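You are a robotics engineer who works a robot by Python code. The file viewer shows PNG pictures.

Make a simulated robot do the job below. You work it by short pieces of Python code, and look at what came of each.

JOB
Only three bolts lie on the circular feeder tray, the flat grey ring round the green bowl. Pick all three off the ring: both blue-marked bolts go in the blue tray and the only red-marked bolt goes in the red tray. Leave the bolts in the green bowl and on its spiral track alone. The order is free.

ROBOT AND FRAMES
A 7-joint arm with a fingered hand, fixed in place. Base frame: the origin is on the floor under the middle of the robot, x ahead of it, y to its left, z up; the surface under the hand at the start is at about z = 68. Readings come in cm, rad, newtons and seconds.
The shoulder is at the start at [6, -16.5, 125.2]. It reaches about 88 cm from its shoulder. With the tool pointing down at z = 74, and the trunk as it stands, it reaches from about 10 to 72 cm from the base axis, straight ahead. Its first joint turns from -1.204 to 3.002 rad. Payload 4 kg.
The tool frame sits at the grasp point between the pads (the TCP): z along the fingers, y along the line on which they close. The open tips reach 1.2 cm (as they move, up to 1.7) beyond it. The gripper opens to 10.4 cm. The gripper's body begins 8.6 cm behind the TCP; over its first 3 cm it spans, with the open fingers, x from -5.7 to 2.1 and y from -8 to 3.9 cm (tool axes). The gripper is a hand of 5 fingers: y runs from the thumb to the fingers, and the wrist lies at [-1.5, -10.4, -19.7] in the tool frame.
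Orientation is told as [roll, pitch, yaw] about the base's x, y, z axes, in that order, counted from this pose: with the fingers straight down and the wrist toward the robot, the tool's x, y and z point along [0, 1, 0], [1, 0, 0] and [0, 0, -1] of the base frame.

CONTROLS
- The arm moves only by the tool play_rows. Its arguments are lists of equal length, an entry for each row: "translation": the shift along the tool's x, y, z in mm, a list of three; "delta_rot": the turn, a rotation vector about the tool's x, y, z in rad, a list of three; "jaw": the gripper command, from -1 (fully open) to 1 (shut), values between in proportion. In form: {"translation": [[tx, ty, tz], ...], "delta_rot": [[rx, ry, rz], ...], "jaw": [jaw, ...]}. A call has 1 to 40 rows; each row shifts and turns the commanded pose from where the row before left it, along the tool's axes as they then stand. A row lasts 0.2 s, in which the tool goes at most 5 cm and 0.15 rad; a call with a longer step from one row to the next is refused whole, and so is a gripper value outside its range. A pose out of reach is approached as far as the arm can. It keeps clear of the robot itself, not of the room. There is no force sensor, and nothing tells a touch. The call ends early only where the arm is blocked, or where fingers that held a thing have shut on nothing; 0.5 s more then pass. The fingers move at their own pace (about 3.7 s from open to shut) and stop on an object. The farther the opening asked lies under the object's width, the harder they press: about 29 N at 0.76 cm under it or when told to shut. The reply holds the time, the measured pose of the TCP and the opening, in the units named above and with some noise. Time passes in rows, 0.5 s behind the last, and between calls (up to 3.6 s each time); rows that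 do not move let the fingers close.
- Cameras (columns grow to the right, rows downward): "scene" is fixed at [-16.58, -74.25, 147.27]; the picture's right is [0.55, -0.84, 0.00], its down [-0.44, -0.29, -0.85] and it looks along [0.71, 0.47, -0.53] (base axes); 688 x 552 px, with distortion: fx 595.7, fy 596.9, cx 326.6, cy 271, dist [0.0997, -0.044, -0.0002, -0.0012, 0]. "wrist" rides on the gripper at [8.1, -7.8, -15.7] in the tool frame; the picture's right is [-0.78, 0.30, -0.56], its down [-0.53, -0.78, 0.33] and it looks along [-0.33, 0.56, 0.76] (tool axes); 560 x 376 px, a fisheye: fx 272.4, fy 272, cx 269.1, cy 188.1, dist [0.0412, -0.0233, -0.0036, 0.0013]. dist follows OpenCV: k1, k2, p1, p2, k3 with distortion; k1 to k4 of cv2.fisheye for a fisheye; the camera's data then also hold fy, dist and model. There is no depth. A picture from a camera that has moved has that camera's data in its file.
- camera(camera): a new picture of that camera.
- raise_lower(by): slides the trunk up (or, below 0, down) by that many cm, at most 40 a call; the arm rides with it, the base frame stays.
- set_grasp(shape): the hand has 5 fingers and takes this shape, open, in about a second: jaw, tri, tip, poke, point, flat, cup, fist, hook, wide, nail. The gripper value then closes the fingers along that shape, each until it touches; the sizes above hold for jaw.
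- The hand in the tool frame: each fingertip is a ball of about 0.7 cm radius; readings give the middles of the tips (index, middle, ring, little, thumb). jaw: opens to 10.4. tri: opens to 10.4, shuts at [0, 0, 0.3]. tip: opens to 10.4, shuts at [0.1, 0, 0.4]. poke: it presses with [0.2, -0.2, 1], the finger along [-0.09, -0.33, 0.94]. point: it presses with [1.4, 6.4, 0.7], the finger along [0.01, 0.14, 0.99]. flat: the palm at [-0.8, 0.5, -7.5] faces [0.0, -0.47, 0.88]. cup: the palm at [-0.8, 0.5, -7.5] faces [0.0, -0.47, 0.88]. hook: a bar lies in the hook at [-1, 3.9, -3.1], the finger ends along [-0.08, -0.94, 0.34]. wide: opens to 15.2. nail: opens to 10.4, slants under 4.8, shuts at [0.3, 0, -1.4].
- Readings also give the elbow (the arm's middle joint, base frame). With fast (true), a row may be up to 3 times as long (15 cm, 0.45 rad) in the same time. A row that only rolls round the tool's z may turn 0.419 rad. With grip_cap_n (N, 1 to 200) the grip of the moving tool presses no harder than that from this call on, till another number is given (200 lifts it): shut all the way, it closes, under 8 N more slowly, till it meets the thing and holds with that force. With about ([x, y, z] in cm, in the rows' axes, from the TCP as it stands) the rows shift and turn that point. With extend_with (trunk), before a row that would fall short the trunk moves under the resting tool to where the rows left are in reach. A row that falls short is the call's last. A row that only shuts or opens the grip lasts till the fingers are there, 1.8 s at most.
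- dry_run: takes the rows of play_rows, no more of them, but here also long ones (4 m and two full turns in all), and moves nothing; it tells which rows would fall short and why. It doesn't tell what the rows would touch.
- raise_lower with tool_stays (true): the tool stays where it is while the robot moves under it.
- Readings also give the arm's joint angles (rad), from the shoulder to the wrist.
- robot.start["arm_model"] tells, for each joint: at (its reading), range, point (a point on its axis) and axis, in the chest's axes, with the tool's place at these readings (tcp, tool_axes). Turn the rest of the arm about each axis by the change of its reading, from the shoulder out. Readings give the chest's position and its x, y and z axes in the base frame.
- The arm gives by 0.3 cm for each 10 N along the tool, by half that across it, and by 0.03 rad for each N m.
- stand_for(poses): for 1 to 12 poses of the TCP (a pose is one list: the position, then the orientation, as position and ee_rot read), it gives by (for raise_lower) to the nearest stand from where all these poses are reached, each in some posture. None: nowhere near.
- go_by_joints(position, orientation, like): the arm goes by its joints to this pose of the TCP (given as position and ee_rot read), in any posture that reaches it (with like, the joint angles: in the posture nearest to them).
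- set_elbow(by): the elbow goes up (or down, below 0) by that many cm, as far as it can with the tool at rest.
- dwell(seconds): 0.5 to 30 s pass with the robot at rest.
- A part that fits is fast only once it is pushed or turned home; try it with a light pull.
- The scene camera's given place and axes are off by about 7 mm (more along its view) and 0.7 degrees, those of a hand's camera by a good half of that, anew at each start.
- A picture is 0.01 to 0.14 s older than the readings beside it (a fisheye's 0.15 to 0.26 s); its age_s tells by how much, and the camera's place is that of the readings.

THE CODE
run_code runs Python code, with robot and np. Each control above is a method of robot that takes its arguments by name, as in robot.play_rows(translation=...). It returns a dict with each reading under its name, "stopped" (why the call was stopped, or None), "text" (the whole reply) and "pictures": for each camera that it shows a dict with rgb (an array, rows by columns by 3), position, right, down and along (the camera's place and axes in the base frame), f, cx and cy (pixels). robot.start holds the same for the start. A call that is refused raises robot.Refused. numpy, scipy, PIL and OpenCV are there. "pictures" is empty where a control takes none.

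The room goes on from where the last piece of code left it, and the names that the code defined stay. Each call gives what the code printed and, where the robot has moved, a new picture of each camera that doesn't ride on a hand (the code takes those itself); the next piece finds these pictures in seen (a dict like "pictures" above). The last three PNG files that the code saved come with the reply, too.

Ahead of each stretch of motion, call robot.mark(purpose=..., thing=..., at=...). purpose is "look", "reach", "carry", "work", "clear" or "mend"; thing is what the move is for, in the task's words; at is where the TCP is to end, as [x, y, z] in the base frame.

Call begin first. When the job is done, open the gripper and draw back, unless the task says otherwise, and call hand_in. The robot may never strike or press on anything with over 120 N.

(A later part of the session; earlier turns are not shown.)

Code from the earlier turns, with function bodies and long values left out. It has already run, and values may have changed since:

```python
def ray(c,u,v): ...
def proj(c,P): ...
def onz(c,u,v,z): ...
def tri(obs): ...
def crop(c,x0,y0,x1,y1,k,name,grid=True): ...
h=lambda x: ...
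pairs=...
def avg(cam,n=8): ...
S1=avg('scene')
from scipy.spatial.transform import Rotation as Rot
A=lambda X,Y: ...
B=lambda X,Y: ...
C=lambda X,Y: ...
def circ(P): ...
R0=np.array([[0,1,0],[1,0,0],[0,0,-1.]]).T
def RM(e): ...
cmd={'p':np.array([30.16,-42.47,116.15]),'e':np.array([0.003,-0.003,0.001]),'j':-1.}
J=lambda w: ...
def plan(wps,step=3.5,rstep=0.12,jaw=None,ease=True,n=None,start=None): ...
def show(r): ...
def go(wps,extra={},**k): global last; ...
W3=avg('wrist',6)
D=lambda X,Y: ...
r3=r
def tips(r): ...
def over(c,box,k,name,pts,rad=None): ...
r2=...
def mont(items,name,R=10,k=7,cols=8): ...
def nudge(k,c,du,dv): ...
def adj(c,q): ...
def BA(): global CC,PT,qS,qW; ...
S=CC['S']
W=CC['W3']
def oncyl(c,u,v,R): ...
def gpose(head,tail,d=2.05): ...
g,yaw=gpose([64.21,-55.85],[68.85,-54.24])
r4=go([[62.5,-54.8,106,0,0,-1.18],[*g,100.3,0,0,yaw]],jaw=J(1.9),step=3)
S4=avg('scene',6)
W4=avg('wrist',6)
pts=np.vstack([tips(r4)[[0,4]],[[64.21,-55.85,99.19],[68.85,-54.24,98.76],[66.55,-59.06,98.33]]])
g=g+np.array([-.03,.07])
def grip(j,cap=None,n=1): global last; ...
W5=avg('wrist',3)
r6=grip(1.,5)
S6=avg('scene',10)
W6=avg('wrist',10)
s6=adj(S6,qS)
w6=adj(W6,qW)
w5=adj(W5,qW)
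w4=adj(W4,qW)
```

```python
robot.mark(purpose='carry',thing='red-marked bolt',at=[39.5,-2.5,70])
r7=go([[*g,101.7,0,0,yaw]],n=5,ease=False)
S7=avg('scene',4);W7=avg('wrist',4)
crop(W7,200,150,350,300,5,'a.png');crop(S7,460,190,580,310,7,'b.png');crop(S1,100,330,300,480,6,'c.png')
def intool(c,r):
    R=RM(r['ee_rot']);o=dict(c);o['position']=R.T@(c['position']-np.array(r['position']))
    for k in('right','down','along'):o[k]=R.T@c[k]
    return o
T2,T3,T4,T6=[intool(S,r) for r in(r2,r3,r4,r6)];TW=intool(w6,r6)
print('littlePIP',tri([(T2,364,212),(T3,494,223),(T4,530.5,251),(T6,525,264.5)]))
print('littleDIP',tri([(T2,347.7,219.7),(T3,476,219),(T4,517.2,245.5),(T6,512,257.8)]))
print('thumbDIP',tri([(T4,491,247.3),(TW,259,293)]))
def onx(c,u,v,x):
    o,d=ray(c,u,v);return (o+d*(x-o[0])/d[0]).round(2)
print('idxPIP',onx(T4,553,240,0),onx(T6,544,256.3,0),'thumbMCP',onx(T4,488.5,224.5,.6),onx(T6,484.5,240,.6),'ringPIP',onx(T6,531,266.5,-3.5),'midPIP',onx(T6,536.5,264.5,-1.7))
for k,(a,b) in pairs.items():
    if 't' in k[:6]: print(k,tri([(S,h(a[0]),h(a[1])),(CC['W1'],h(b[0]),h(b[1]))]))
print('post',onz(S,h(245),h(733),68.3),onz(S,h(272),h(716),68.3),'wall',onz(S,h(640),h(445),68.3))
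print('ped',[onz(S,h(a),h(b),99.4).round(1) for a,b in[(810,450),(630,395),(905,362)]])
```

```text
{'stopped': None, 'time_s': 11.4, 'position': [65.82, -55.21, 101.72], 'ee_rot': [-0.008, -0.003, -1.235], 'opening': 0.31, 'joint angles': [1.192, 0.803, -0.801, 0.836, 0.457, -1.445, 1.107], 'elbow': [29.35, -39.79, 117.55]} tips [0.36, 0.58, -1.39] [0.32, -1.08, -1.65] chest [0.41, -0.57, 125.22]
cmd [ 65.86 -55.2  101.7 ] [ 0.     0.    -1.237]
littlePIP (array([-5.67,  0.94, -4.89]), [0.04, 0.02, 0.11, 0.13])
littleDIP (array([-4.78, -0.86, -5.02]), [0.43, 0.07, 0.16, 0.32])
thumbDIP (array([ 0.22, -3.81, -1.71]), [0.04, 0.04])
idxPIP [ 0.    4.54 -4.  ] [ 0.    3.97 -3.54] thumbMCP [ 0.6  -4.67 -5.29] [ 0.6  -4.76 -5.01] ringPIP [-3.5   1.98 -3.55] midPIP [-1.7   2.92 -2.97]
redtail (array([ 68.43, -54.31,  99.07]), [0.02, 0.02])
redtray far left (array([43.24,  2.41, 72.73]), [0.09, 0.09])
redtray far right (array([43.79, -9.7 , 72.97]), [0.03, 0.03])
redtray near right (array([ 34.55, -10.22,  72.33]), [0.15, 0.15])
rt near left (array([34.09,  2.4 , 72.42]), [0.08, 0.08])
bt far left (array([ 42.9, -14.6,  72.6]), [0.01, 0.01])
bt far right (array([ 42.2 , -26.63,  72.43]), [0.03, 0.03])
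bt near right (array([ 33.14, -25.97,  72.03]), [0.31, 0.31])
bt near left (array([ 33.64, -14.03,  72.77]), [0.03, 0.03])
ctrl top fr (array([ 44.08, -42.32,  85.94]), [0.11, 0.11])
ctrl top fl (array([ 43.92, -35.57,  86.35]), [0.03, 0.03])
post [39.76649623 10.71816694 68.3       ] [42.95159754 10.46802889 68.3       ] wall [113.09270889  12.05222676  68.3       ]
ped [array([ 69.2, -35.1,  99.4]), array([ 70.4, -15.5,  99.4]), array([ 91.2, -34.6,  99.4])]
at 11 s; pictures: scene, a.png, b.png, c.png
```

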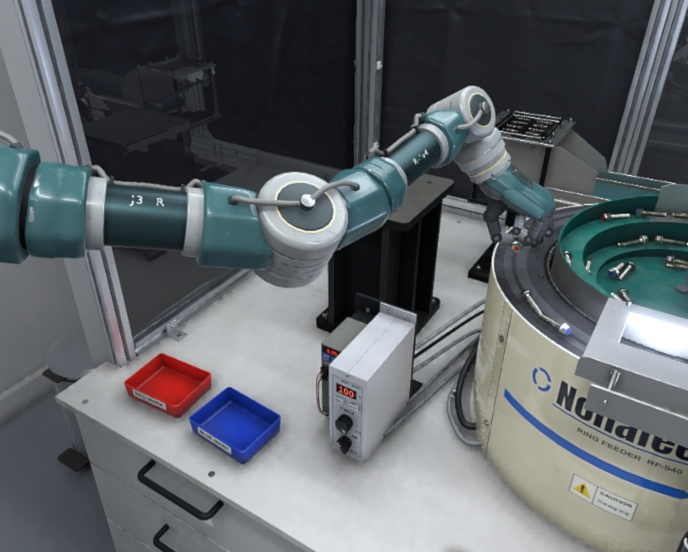

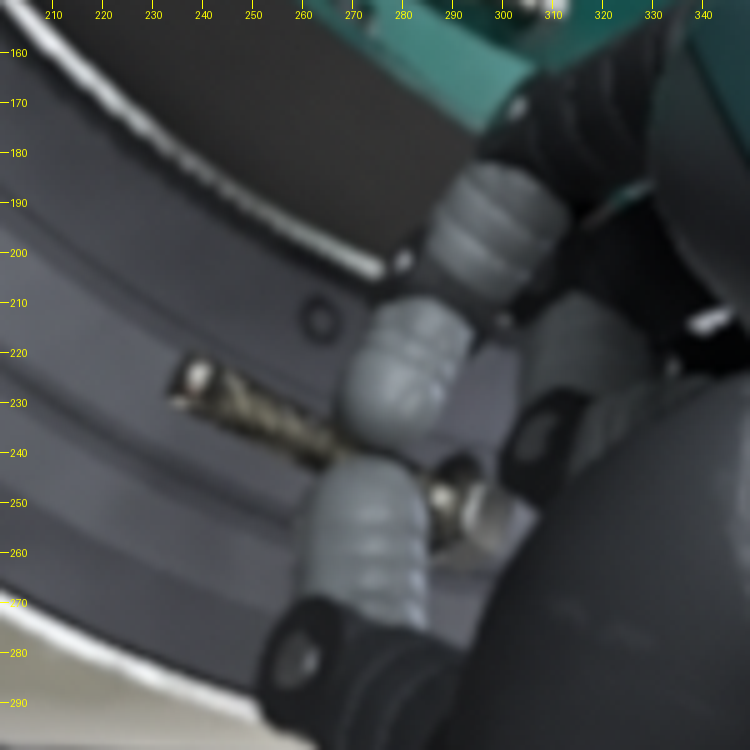

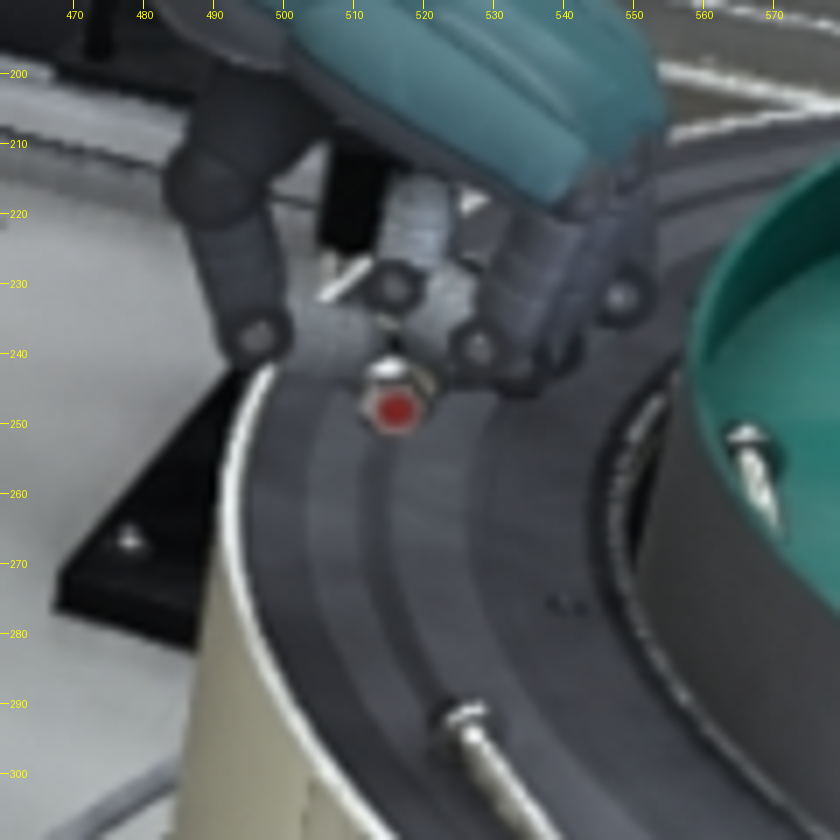

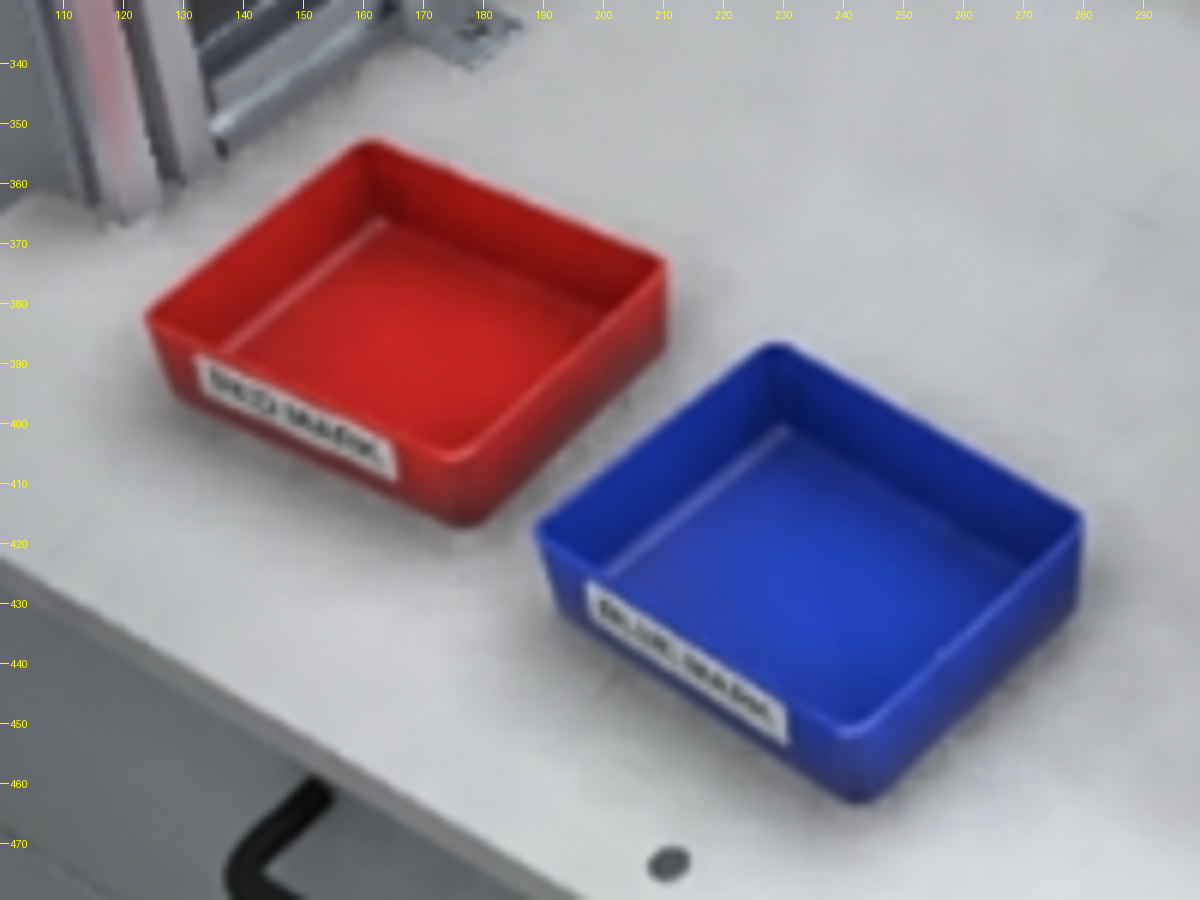

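```python
E=lambda X,Y:(100+X/6-.5,330+Y/6-.5)
RT=np.array([onz(S,*E(*p),72.3) for p in[(368,135),(672,260),(455,466),(140,317)]]);BT=np.array([onz(S,*E(*p),72.3) for p in[(775,337),(1090,517),(852,742),(529,528)]])
print(RT.round(1),RT.mean(0),BT.round(1),BT.mean(0))
def seg(a,b,n=5): return list(np.linspace(a,b,n))
HS=np.array(seg([.3,-1.5,-1.6,.7],[-.3,-3.7,-1.7,.85])+seg([-.3,-3.7,-1.7,.85],[.6,-4.75,-5.2,1])+seg([.6,-4.75,-5.2,1],[0,-3,-9,1.5])+seg([.3,1.5,-1.4,.7],[.4,3,-2.2,.72])+seg([.4,3,-2.2,.72],[.6,4.5,-4,.8])+seg([.6,4.5,-4,.8],[1,3.3,-8,.9])
+seg([-1,.7,-2.6,.72],[-1,3,-3.1,.8])+seg([-1,3,-3.1,.8],[-1,3.3,-7.5,.9])+seg([-2.7,0,-3.3,.72],[-3,2.1,-3.55,.78])+seg([-3,2.1,-3.55,.78],[-3,3,-8,.9])+seg([-4.2,-.9,-5,.65],[-5,.95,-4.9,.72])+seg([-5,.95,-4.9,.72],[-5,2,-8,.8])+seg([-1.6,-.2,-1.5,.65],[3,-.2,-1.3,.3]))
def clear(T,p,e,zr=72.3):
    P=HS[:,:3]@RM(e).T+p;c=T.mean(0)[:2];ins=[]
    for a,b in zip(T[:,:2],np.roll(T[:,:2],-1,0)):
        n=np.array([a[1]-b[1],b[0]-a[0]]);n/=np.linalg.norm(n);n*=np.sign(n@(c-a));ins.append((P[:,:2]-a)@n-.25)
    d=np.min(ins,0);dz=P[:,2]-zr
    return np.min(np.where(dz>0,np.hypot(d,dz),d+dz*.06)-HS[:,3])
def best(T,e,z,zr=72.3):
    c=T.mean(0);o=max((clear(T,np.array([c[0]+a,c[1]+b,z]),e,zr),c[0]+a,c[1]+b) for a in np.arange(-2,2,.1) for b in np.arange(-2,2,.1));return np.round(o,2)
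for e in([0,0,0],[.15,0,-.7],[.15,0,-.9],[.15,0,-1.1],[0,0,-.9],[0,0,-1.1],[0,0,.9]):
    o=best(RT,e,68.6);p=np.array([o[1],o[2],68.6]);print(e,o,'cam',(p+RM(e)@[8.1,-7.8,-15.7]).round(1),'wrist',(p+RM(e)@[-1.5,-10.4,-19.7]).round(1),'low',np.min((HS[:,:3]@RM(e).T+p)[:,2]-HS[:,3]).round(2))
wp=[[60,-49,104.5,0,0,-1.2],[46,-24,96,.1,0,-1.],[39.3,-5,81,.15,0,-.9],[38.8,-3.7,74,.15,0,-.9]]
rows,c=plan(wp+[[38.8,-3.7,68.6,.15,0,-.9]]);print(len(rows['jaw']),robot.dry_run(**rows)['text'])
```

```text
[[43.7  3.4 72.3]
 [44.3 -9.1 72.3]
 [34.4 -9.9 72.3]
 [34.   2.8 72.3]] [39.10593945 -3.21002259 72.3       ] [[ 43.3 -14.2  72.3]
 [ 42.4 -26.7  72.3]
 [ 32.6 -26.2  72.3]
 [ 33.7 -13.4  72.3]] [ 38.03657166 -20.10655345  72.3       ]
[0, 0, 0] [-0.47 39.21 -5.21] cam [31.4  2.9 84.3] wrist [28.8 -6.7 88.3] low 69.3
[0.15, 0, -0.7] [ 0.43 39.31 -3.41] cam [37.   5.9 85.3] wrist [28.5 -0.1 87.9] low 69.19
[0.15, 0, -0.9] [ 0.51 39.91 -3.51] cam [39.5  6.1 85.3] wrist [30.   1.9 87.9] low 69.19
[0.15, 0, -1.1] [ 0.53 40.41 -3.71] cam [41.9  5.8 85.3] wrist [31.7  3.6 87.9] low 69.19
[0, 0, -0.9] [ 0.83 39.11 -4.21] cam [40.6  6.9 84.3] wrist [31.5  3.  88.3] low 69.3
[0, 0, -1.1] [ 0.92 39.71 -3.61] cam [43.4  7.  84.3] wrist [33.7  5.  88.3] low 69.3
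[0, 0, 0.9] [ 0.45 38.91 -3.51] cam [27.7 -4.6 84.3] wrist [ 33.6 -12.6  88.3] low 69.3
25 every row is in reach
fingertips at the last pose, as now bent (base frame): [[39.3, -4.1, 69.9], [37.3, -4.6, 73.9], [35.8, -5.5, 74.4], [34.8, -6.2, 74.7], [38.2, -2.8, 70.0]]
at 11 s; pictures: scene
```

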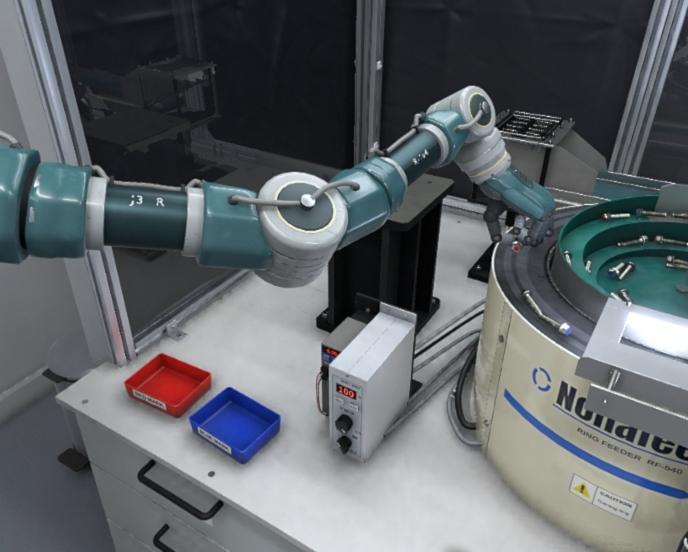

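```python
eR=[.1,0,-.78]
robot.mark(purpose='carry',thing='red-marked bolt',at=[39.2,-3.7,68.6])
r8=go([[60,-49,104,0,0,-1.2],[46,-24,96,.05,0,-.95],[39.8,-6,81,*eR],[39.2,-3.8,74,*eR]],step=3.5)
S8=avg('scene',4);W8=avg('wrist',4)
w8=adj(W8,qW)
over(w8,(130,110,400,376),4,'a.png',RT);over(adj(S8,qS),(100,290,260,430),6,'b.png',tips(r8)[[0,4]],.7)
```

```text
{'stopped': None, 'time_s': 17.2, 'position': [39.25, -3.98, 73.77], 'ee_rot': [0.098, -0.002, -0.782], 'opening': 0.14, 'joint angles': [0.487, 0.45, -1.4, 1.836, -0.045, -1.758, 2.122], 'elbow': [20.94, -29.65, 97.69]} tips [0.43, 0.61, -1.18] [0.27, -1.07, -1.46] chest [0.11, -0.13, 125.2]
cmd [39.2 -3.8 74. ] [ 0.1   0.   -0.78]
at 17 s; pictures: scene, a.png, b.png
```

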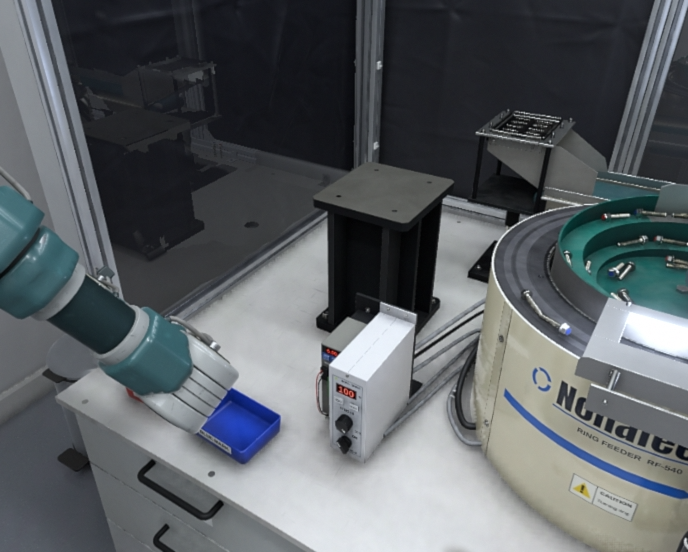

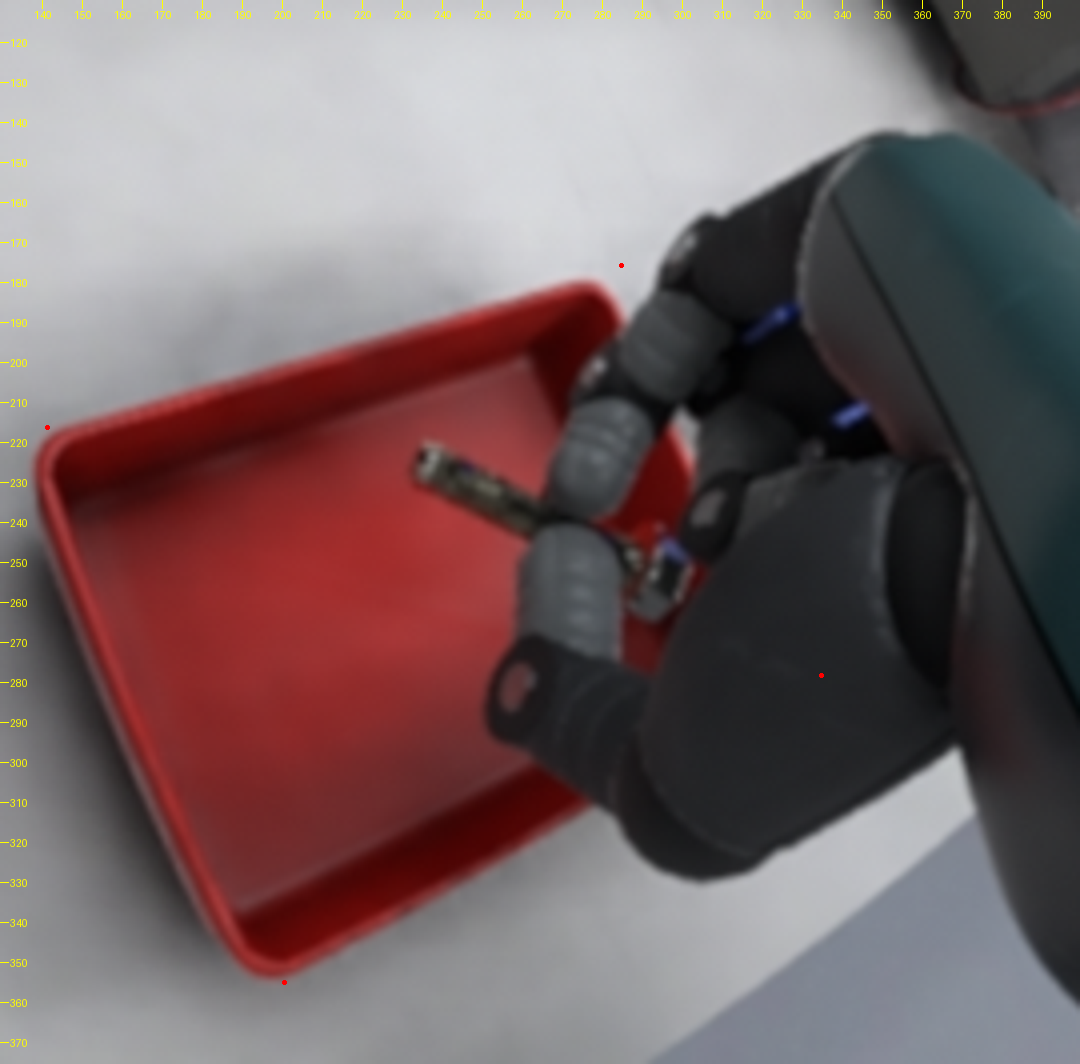

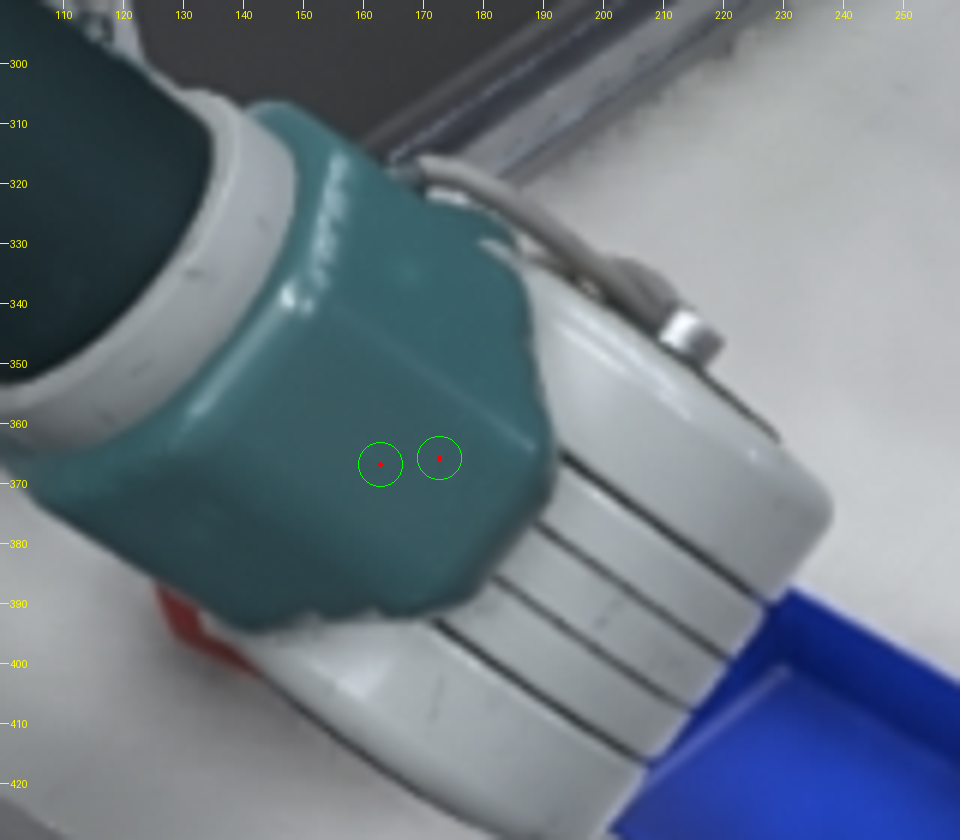

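```python
G=lambda X,Y:(130+X/4-.5,110+Y/4-.5)
for z in(68,68.5,69):
    print(z,'far',[onz(w8,*G(*p),z)[:2].round(1) for p in[(75,505),(525,355)]],[onz(S,*E(*p),z)[:2].round(1) for p in[(388,216),(600,315)]])
for z in(71.8,72.3,72.8):
    print(z,'rim far',[onz(w8,*G(*p),z)[:2].round(1) for p in[(100,420),(540,290)]],[onz(S,*E(*p),z)[:2].round(1) for p in[(400,146),(650,252)]],'left',[onz(w8,*G(*p),z)[:2].round(1) for p in[(50,530),(220,920)]],[onz(S,*E(*p),z)[:2].round(1) for p in[(340,152),(165,295)]])
print(best(RT,eR,68.7))
```

```text
68 far [array([43.2,  2.6]), array([43.9, -8.8])] [array([44.5,  4.1]), array([44.6, -5.2])]
68.5 far [array([43.1,  2.7]), array([43.8, -8.4])] [array([44.1,  3.6]), array([44.2, -5.7])]
69 far [array([43. ,  2.8]), array([43.7, -8.1])] [array([43.7,  3.1]), array([43.8, -6.1])]
71.8 rim far [array([43.8,  2.4]), array([44.3, -7.2])] [array([44.2,  2.6]), array([44.6, -7.9])] left [array([42.1,  3.7]), array([35.3,  3.3])] [array([43.,  4.]), array([35.4,  3.5])]
72.3 rim far [array([43.6,  2.5]), array([44.2, -6.9])] [array([43.8,  2.1]), array([44.2, -8.3])] left [array([42. ,  3.8]), array([35.3,  3.4])] [array([42.6,  3.5]), array([35.1,  2.9])]
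72.8 rim far [array([43.5,  2.6]), array([44. , -6.5])] [array([43.5,  1.6]), array([43.8, -8.8])] left [array([41.9,  3.9]), array([35.4,  3.4])] [array([42.2,  3. ]), array([34.7,  2.4])]
[ 0.59 39.21 -2.01]
at 17 s; pictures: none, as the robot has not moved
```

```python
r9=go([[39.2,-3.2,69.1,*eR]],n=4)
robot.mark(purpose='clear',thing='red-marked bolt',at=[39.2,-3.2,69.1])
r10=grip(J(1.6))
W10=avg('wrist',4);crop(W10,130,110,400,376,3,'a.png')
```

```text
{'stopped': None, 'time_s': 18.3, 'position': [39.22, -3.18, 68.87], 'ee_rot': [0.098, -0.002, -0.782], 'opening': 0.14, 'joint angles': [0.443, 0.394, -1.415, 1.67, -0.096, -1.642, 2.154], 'elbow': [20.3, -27.94, 96.17]} tips [0.43, 0.61, -1.18] [0.27, -1.07, -1.46] chest [0.1, -0.11, 125.2]
cmd [39.2 -3.2 69.1] [ 0.1   0.   -0.78]
{'stopped': None, 'time_s': 19.8, 'position': [39.22, -3.19, 68.86], 'ee_rot': [0.098, -0.002, -0.782], 'opening': 1.66, 'joint angles': [0.443, 0.394, -1.415, 1.67, -0.096, -1.642, 2.154], 'elbow': [20.3, -27.94, 96.17]} tips [0.43, 1.59, -1.33] [0.34, -1.6, -1.47] chest [0.1, -0.12, 125.2]
at 20 s; pictures: scene, a.png
```

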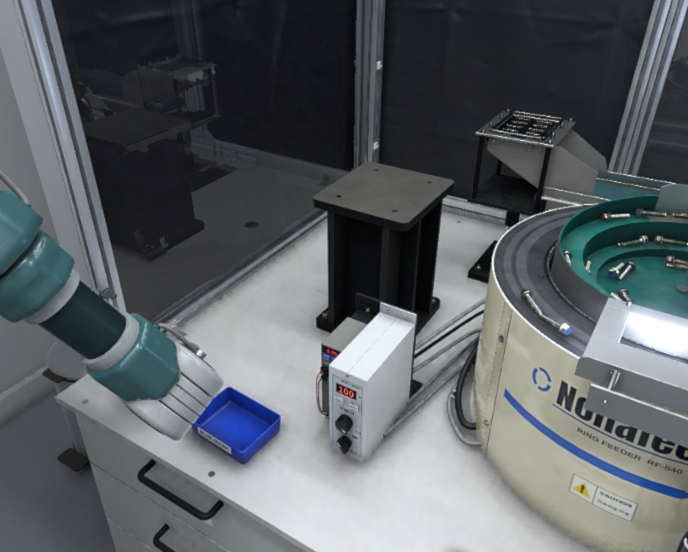

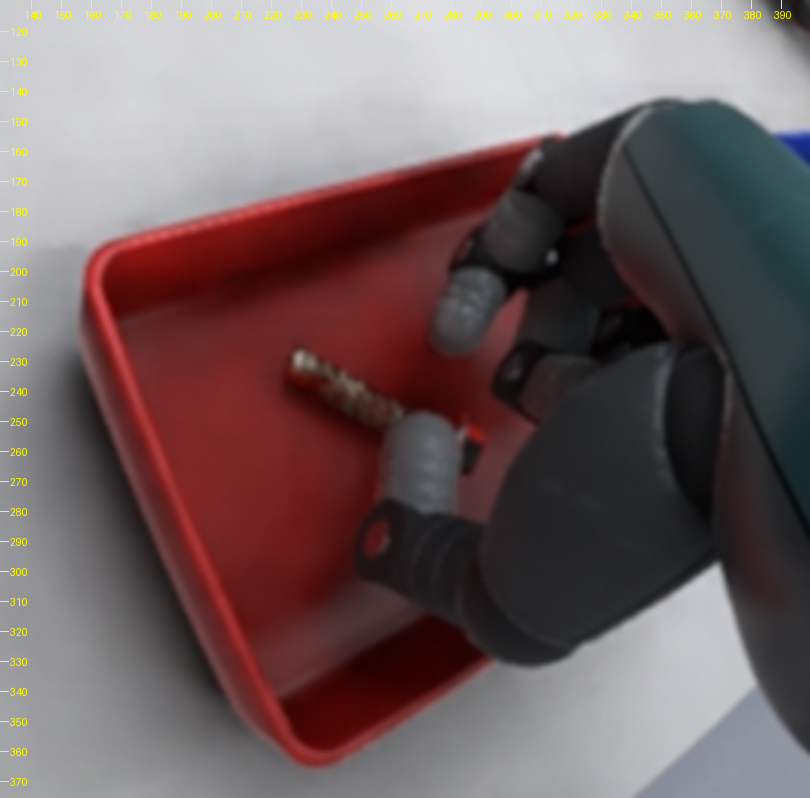

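```python
g,yaw=gpose([59.62,-58.58],[56.0,-61.86]);print(g,yaw)
robot.mark(purpose='reach',thing='first blue-marked bolt',at=[*g,97.7])
wp=[[39.25,-3.6,75,*eR],[40,-7,82,*eR],[46,-26,98,.04,0,-.8],[55.5,-54.5,105,0,0,yaw],[*g,100.3,0,0,yaw]]
rows,c=plan(wp,step=4);print(len(rows['jaw']),robot.dry_run(**rows)['text'])
rows['jaw']=[J(1.6)]*4+[J(1.95)]*(len(rows['jaw'])-4);c['j']=J(1.95)
r11=robot.play_rows(**rows);cmd.update(c);show(r11)
S11=avg('scene',6);W11=avg('wrist',6);w11=adj(W11,qW)
pts=np.vstack([tips(r11)[[0,4]],[[59.62,-58.58,99.17],[56.0,-61.86,98.82]]])
over(w11,(200,150,350,300),6,'a.png',pts);over(adj(S11,qS),(470,230,590,350),8,'b.png',pts)
```

```text
[ 57.90076258 -60.13776208] -0.8346337025154971
22 every row is in reach
fingertips at the last pose, as now bent (base frame): [[59.3, -61.1, 101.7], [57.0, -60.4, 105.0], [55.6, -61.1, 106.0], [54.7, -61.8, 106.6], [57.1, -58.7, 101.8]]
{'stopped': None, 'time_s': 25.1, 'position': [57.94, -60.17, 100.13], 'ee_rot': [0.001, 0.003, -0.834], 'opening': 2.02, 'joint angles': [0.909, 1.183, -0.744, 1.189, 0.831, -1.19, 0.791], 'elbow': [18.35, -47.29, 117.91]} tips [0.31, 1.75, -1.38] [0.33, -1.69, -1.46] chest [0.34, -0.57, 125.1]
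at 25 s; pictures: scene, a.png, b.png
```

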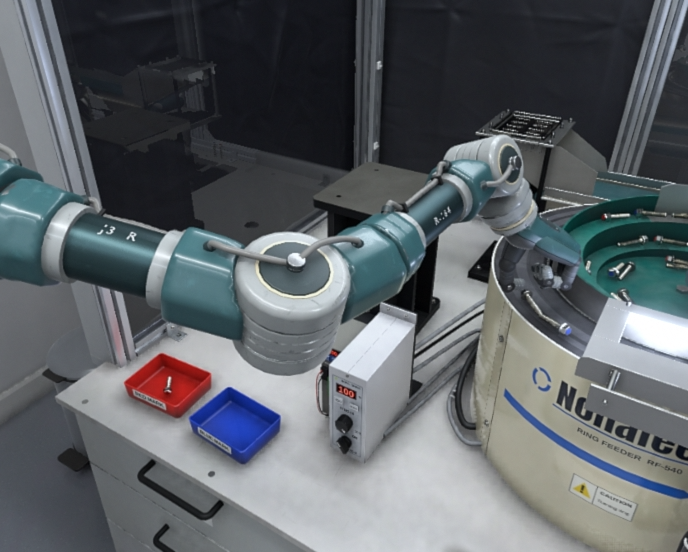

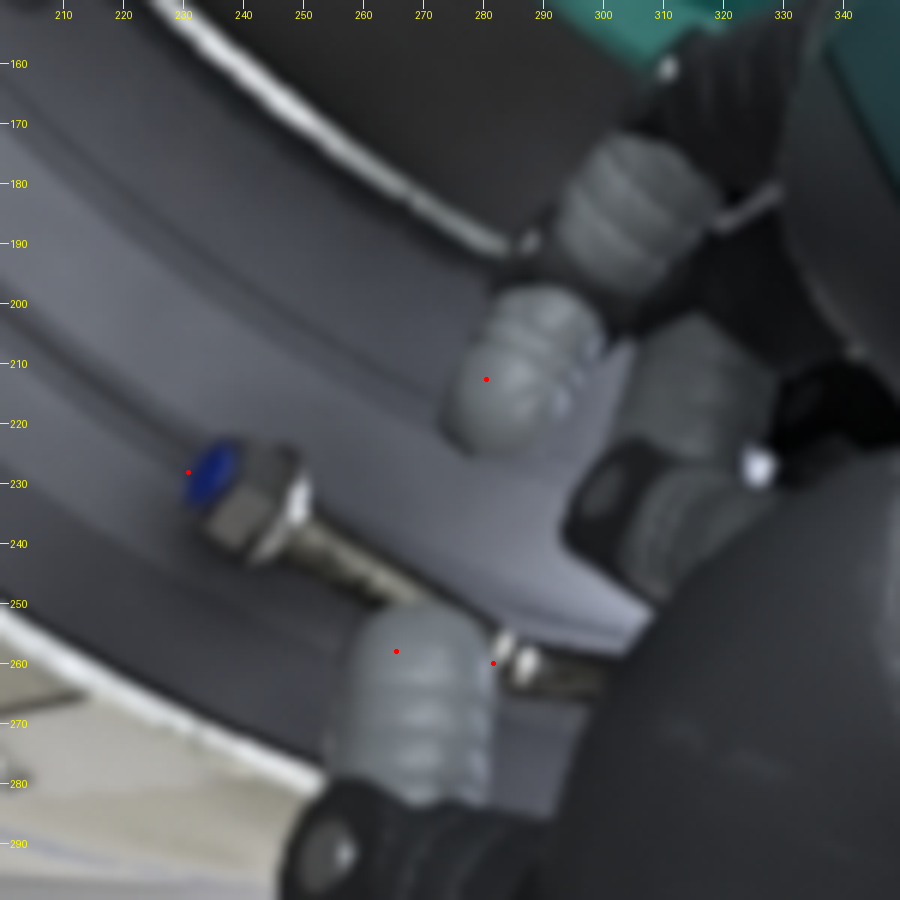

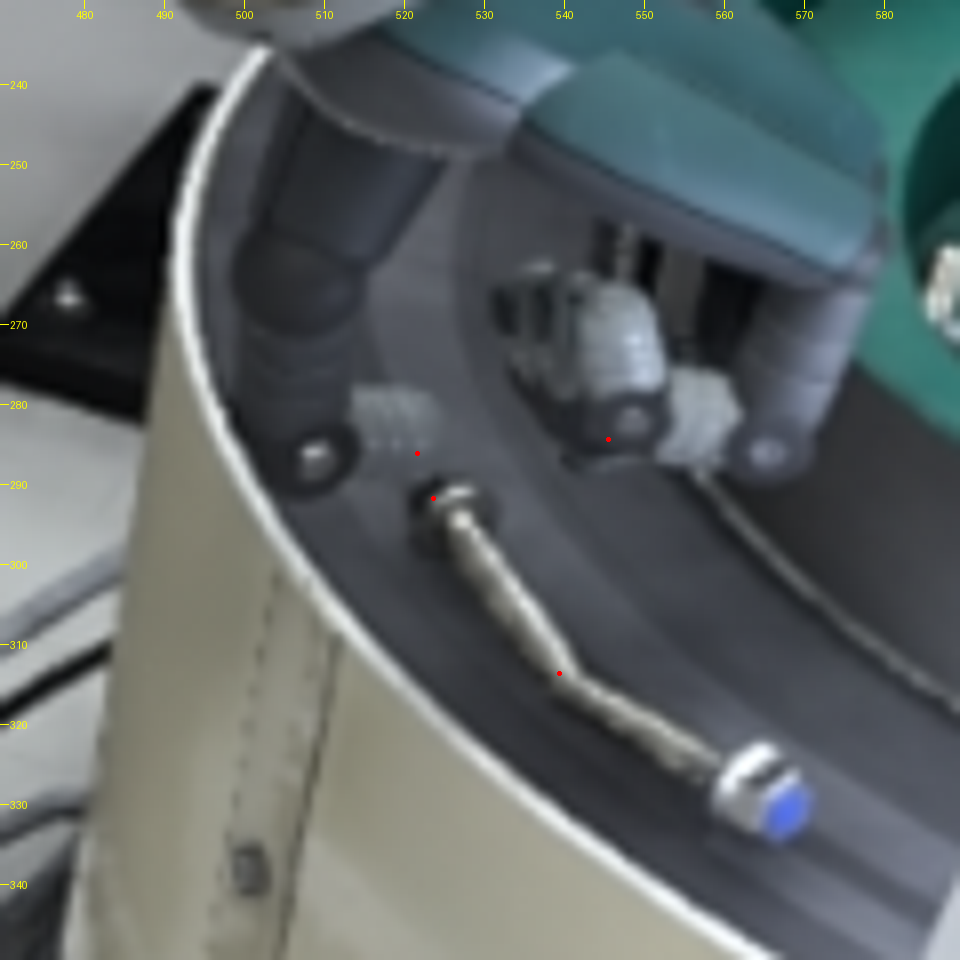

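```python
TWraw=intool(W6,r6)
def tcp_from(c):
    M=np.array([c['right'],c['down'],c['along']]).T;Mt=np.array([TWraw['right'],TWraw['down'],TWraw['along']]).T
    R=M@np.linalg.inv(Mt);return (c['position']-R@TWraw['position']).round(2),Rot.from_matrix(R@R0.T).as_euler('xyz').round(3)
for c_,r_ in((W3,r3),(W4,r4),(W7,r7),(W8,r8),(W11,r11)):print(tcp_from(c_),r_['position'],r_['ee_rot'])
hd=tri([(w11,234.5,228.5),(W,*D(416,367))]);tl=tri([(w11,284.5,259.5),(S,*A(505,675)),(W,*D(600,503))]);print(hd,tl,onz(w11,234.5,228.5,99.2))
print(gpose(onz(w11,234.5,228.5,99.2),tl[0],2.0))
```

```text
(array([ 49.19, -52.13, 111.08]), array([-0.005,  0.003, -0.846])) [49.14, -52.45, 110.91] [-0.006, 0.002, -0.848]
(array([ 65.94, -55.14, 100.2 ]), array([-0.008, -0.003, -1.234])) [65.85, -55.31, 100.21] [-0.008, -0.003, -1.233]
(array([ 65.85, -55.08, 101.69]), array([-7.000e-03, -1.000e-03, -1.236e+00])) [65.82, -55.21, 101.72] [-0.008, -0.003, -1.235]
(array([39.34, -3.77, 73.99]), array([ 0.099, -0.   , -0.782])) [39.25, -3.98, 73.77] [0.098, -0.002, -0.782]
(array([ 57.79, -60.07, 100.22]), array([-0.001,  0.002, -0.834])) [57.94, -60.17, 100.13] [0.001, 0.003, -0.834]
(array([ 59.52, -58.49,  99.56]), [0.11, 0.11]) (array([ 55.97, -62.04,  98.79]), [0.09, 0.02, 0.08]) [ 59.52253296 -58.8162828   99.2       ]
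(array([ 57.84148991, -60.34173167]), -0.833884868589031)
at 25 s; pictures: none, as the robot has not moved
```

```python
g=np.array([57.97,-60.33])
r12=go([[*g,97.75,0,0,yaw]],n=4)
r13=grip(1.,5)
W13=avg('wrist',3);crop(W13,200,150,350,300,5,'a.png')
if r13['opening']>.2:
    robot.mark(purpose='carry',thing='first blue-marked bolt',at=[38.2,-20,69.1])
    r14=go([[*g,101.75,0,0,yaw]],n=5,ease=False)
    S14=avg('scene',3);W14=avg('wrist',3);crop(W14,200,150,350,300,5,'b.png');crop(S14,470,230,590,350,7,'c.png')
```

```text
{'stopped': None, 'time_s': 26.4, 'position': [57.97, -60.36, 97.6], 'ee_rot': [0.0, 0.003, -0.834], 'opening': 2.02, 'joint angles': [0.869, 1.168, -0.747, 1.161, 0.822, -1.136, 0.801], 'elbow': [17.9, -46.97, 117.2]} tips [0.31, 1.75, -1.38] [0.33, -1.69, -1.46] chest [0.35, -0.56, 125.1]
cmd [ 57.97 -60.33  97.75] [ 0.     0.    -0.835]
{'stopped': None, 'time_s': 27.9, 'position': [57.97, -60.37, 97.62], 'ee_rot': [0.001, 0.003, -0.834], 'opening': 0.31, 'joint angles': [0.869, 1.168, -0.747, 1.161, 0.822, -1.136, 0.803], 'elbow': [18.23, -47.45, 116.92]} tips [0.37, 0.63, -1.36] [0.33, -1.1, -1.65] chest [0.34, -0.56, 125.1]
{'stopped': None, 'time_s': 29.3, 'position': [58.06, -60.21, 101.64], 'ee_rot': [0.001, 0.002, -0.834], 'opening': 0.25, 'joint angles': [0.935, 1.178, -0.724, 1.182, 0.826, -1.222, 0.764], 'elbow': [18.25, -47.39, 118.1]} tips [0.41, 0.56, -1.32] [0.37, -1.09, -1.45] chest [0.34, -0.55, 125.1]
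cmd [ 57.97 -60.33 101.75] [ 0.     0.    -0.835]
at 29 s; pictures: scene, a.png, b.png, c.png
```

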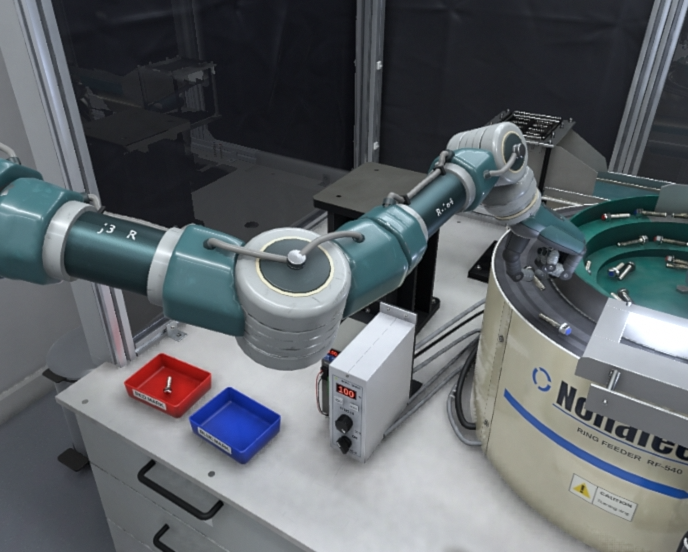

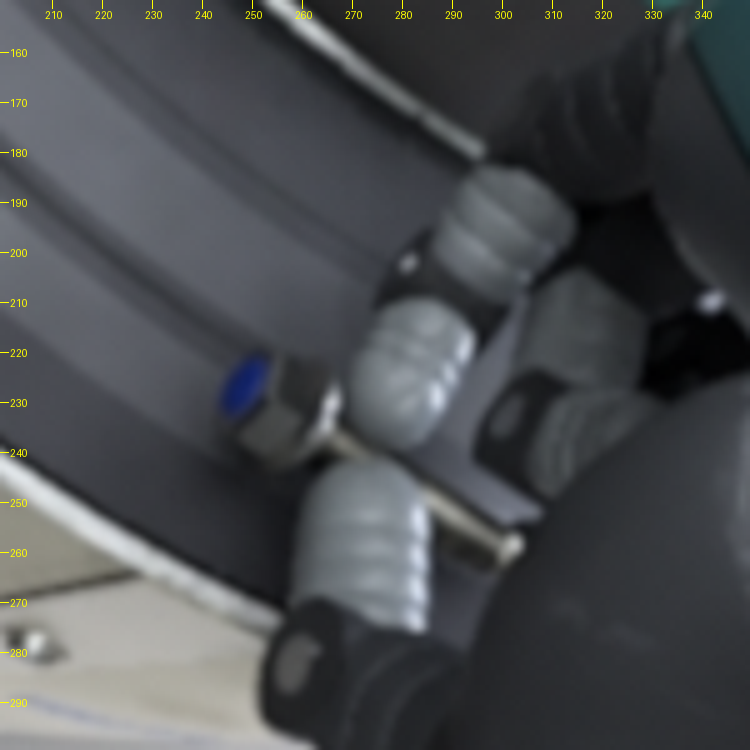

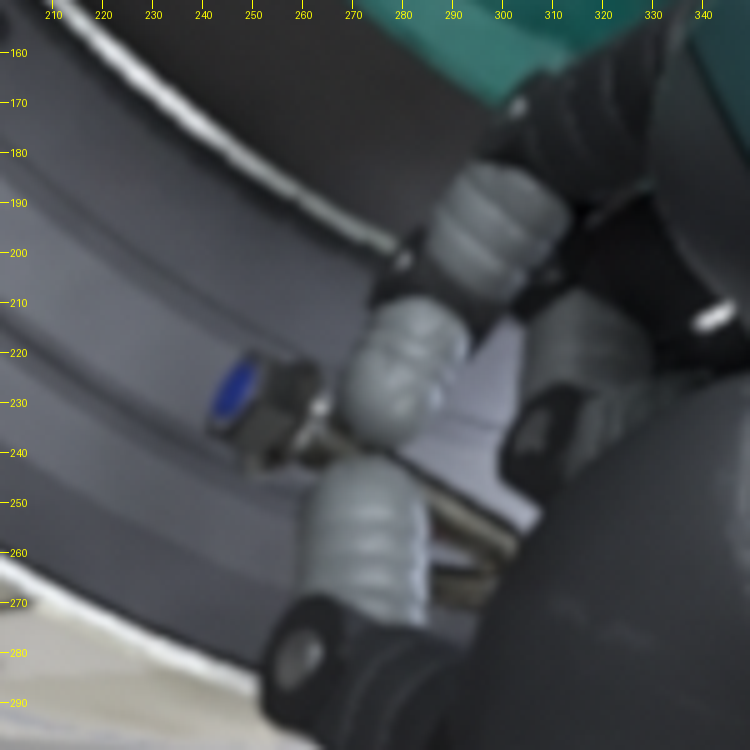

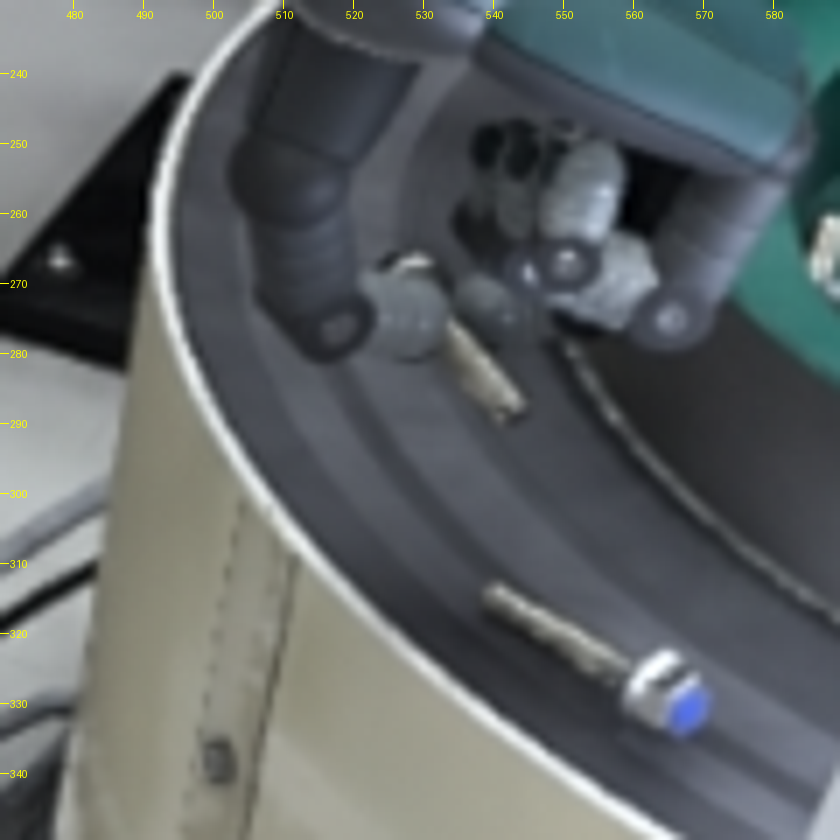

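```python
eB=[0,0,-1.0];o=best(BT,eB,68.7);print(o)
pB=np.array(o[1:])
wp=[[54,-53,104,0,0,-.85],[41.5,-28,94,0,0,-.95],[pB[0]+.3,pB[1]-.6,81,*eB],[*pB,74,*eB]]
rows,c=plan(wp+[[*pB,68.9,*eB]]);t=robot.dry_run(**rows)['text'];print(t)
if t.startswith('every'):
    r15=go(wp)
    W15=avg('wrist',4);over(adj(W15,qW),(110,110,400,376),4,'a.png',BT)
```

```text
[  0.86  37.84 -20.31]
every row is in reach
fingertips at the last pose, as now bent (base frame): [[38.5, -20.6, 70.1], [37.1, -20.6, 74.5], [35.4, -21.1, 75.2], [34.4, -21.8, 75.8], [37.5, -19.2, 70.3]]
{'stopped': None, 'time_s': 33.6, 'position': [37.62, -20.25, 74.02], 'ee_rot': [-0.006, 0.001, -0.999], 'opening': 0.24, 'joint angles': [0.405, 0.794, -1.244, 1.957, 0.099, -1.714, 2.149], 'elbow': [16.6, -39.37, 102.42]} tips [0.46, 0.63, -1.45] [0.37, -1.09, -1.45] chest [0.19, -0.38, 125.06]
cmd [ 37.84 -20.31  74.  ] [ 0.  0. -1.]
at 34 s; pictures: scene, a.png
```

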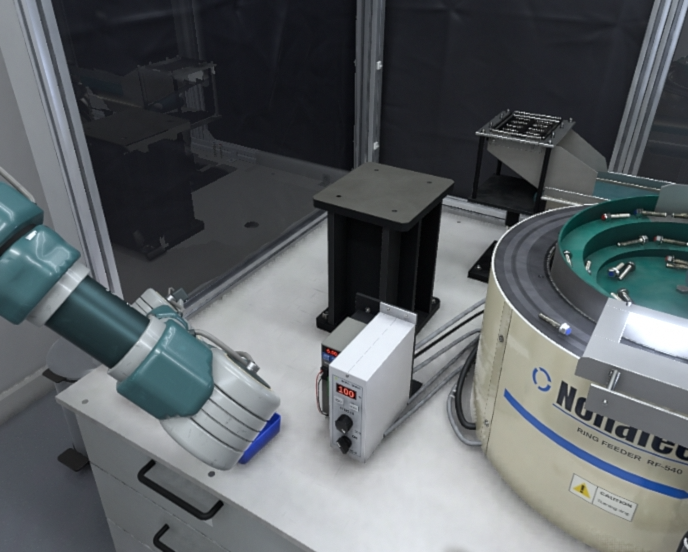

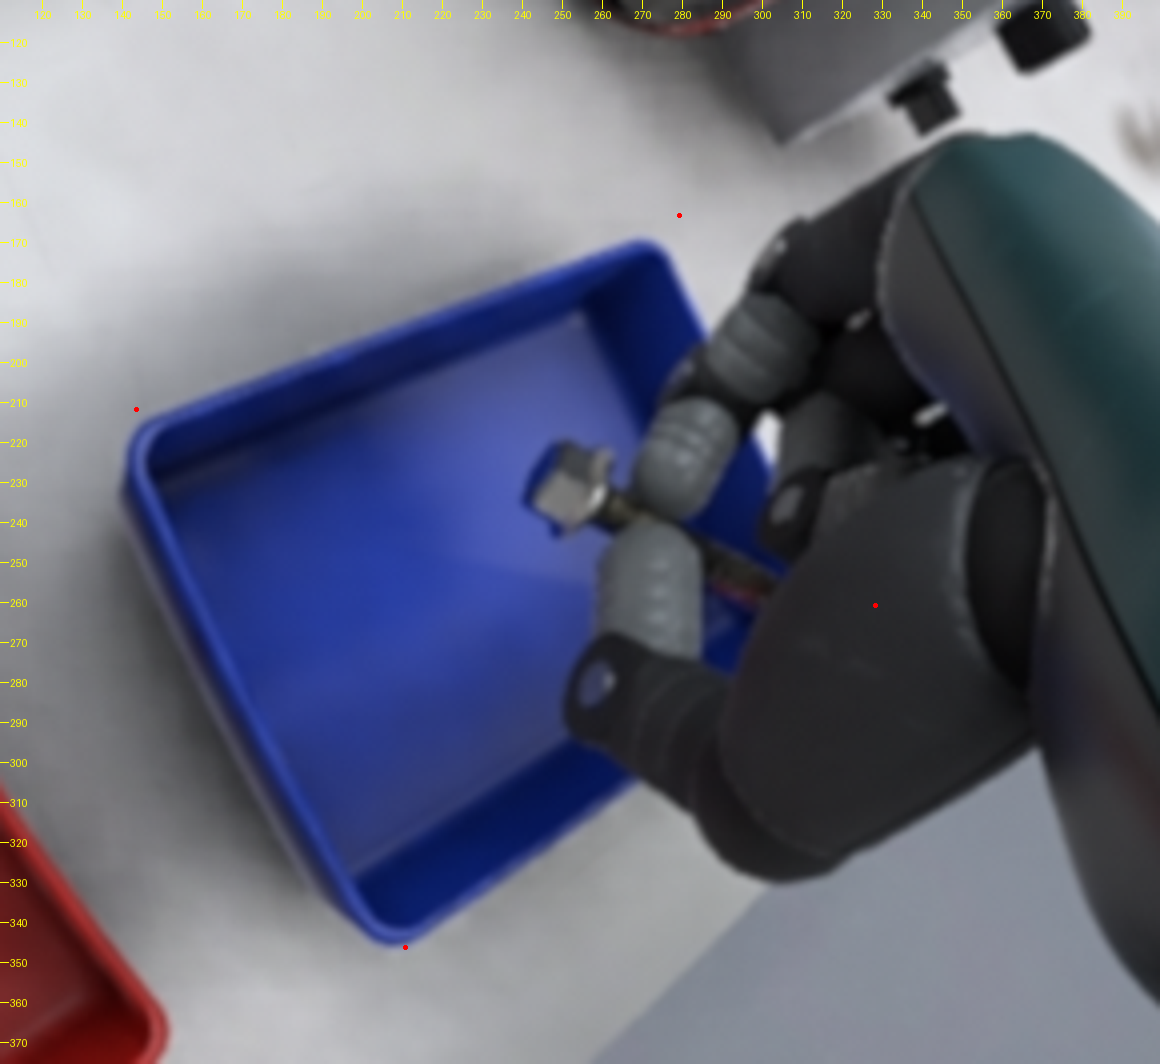

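```python
r16=go([[37.95,-20.35,68.8,*eB]],n=4)
robot.mark(purpose='clear',thing='first blue-marked bolt',at=[37.95,-20.35,68.8])
r17=grip(J(1.6))
W17=avg('wrist',4);crop(W17,130,110,400,376,3,'a.png')
S17=avg('scene',6);crop(S17,520,290,620,370,10,'b.png')
w14=adj(W14,qW)
print(onz(S,539.3,314.3,98.8),onz(S,567.6,330.8,99.17),onz(w14,291,266,98.85),onz(w14,298,267.5,98.9),onz(W,*D(755,543),99.12))
g,yaw=gpose(onz(S,567.6,330.8,99.17),onz(S,539.3,314.3,98.8),1.9);print(g,yaw)
P=HS[:,:3]@RM([0,0,yaw]).T+[*g,97.65];print(np.c_[P,HS[:,3]][np.argsort(P[:,1])[:6]].round(1))
```

```text
{'stopped': None, 'time_s': 35.4, 'position': [37.85, -20.4, 68.75], 'ee_rot': [-0.004, 0.001, -0.999], 'opening': 0.24, 'joint angles': [0.363, 0.733, -1.26, 1.785, 0.042, -1.588, 2.169], 'elbow': [15.93, -37.86, 100.74]} tips [0.46, 0.63, -1.45] [0.37, -1.09, -1.45] chest [0.19, -0.38, 125.06]
cmd [ 37.95 -20.35  68.8 ] [ 0.  0. -1.]
{'stopped': None, 'time_s': 36.9, 'position': [37.85, -20.4, 68.76], 'ee_rot': [-0.004, 0.001, -0.999], 'opening': 1.6, 'joint angles': [0.363, 0.733, -1.26, 1.785, 0.042, -1.588, 2.169], 'elbow': [15.93, -37.86, 100.74]} tips [0.3, 1.61, -1.31] [0.15, -1.59, -1.5] chest [0.19, -0.38, 125.06]
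[ 55.8770949  -61.88382648  98.8       ] [ 53.6125568  -66.02100771  99.17      ] [ 55.2151376  -63.58788513  98.85      ] [ 54.80719407 -64.18759751  98.9       ] [ 54.12715776 -65.26570187  99.12      ]
[ 54.39518749 -64.59118632] -0.5008160494774931
[[ 53.7 -69.9 105.6   0.8]
 [ 53.5 -69.8 104.9   0.8]
 [ 53.3 -69.7 104.1   0.8]
 [ 53.1 -69.6 103.3   0.7]
 [ 52.8 -69.4 102.6   0.7]
 [ 52.8 -69.4 102.6   0.7]]
at 37 s; pictures: scene, a.png, b.png
```

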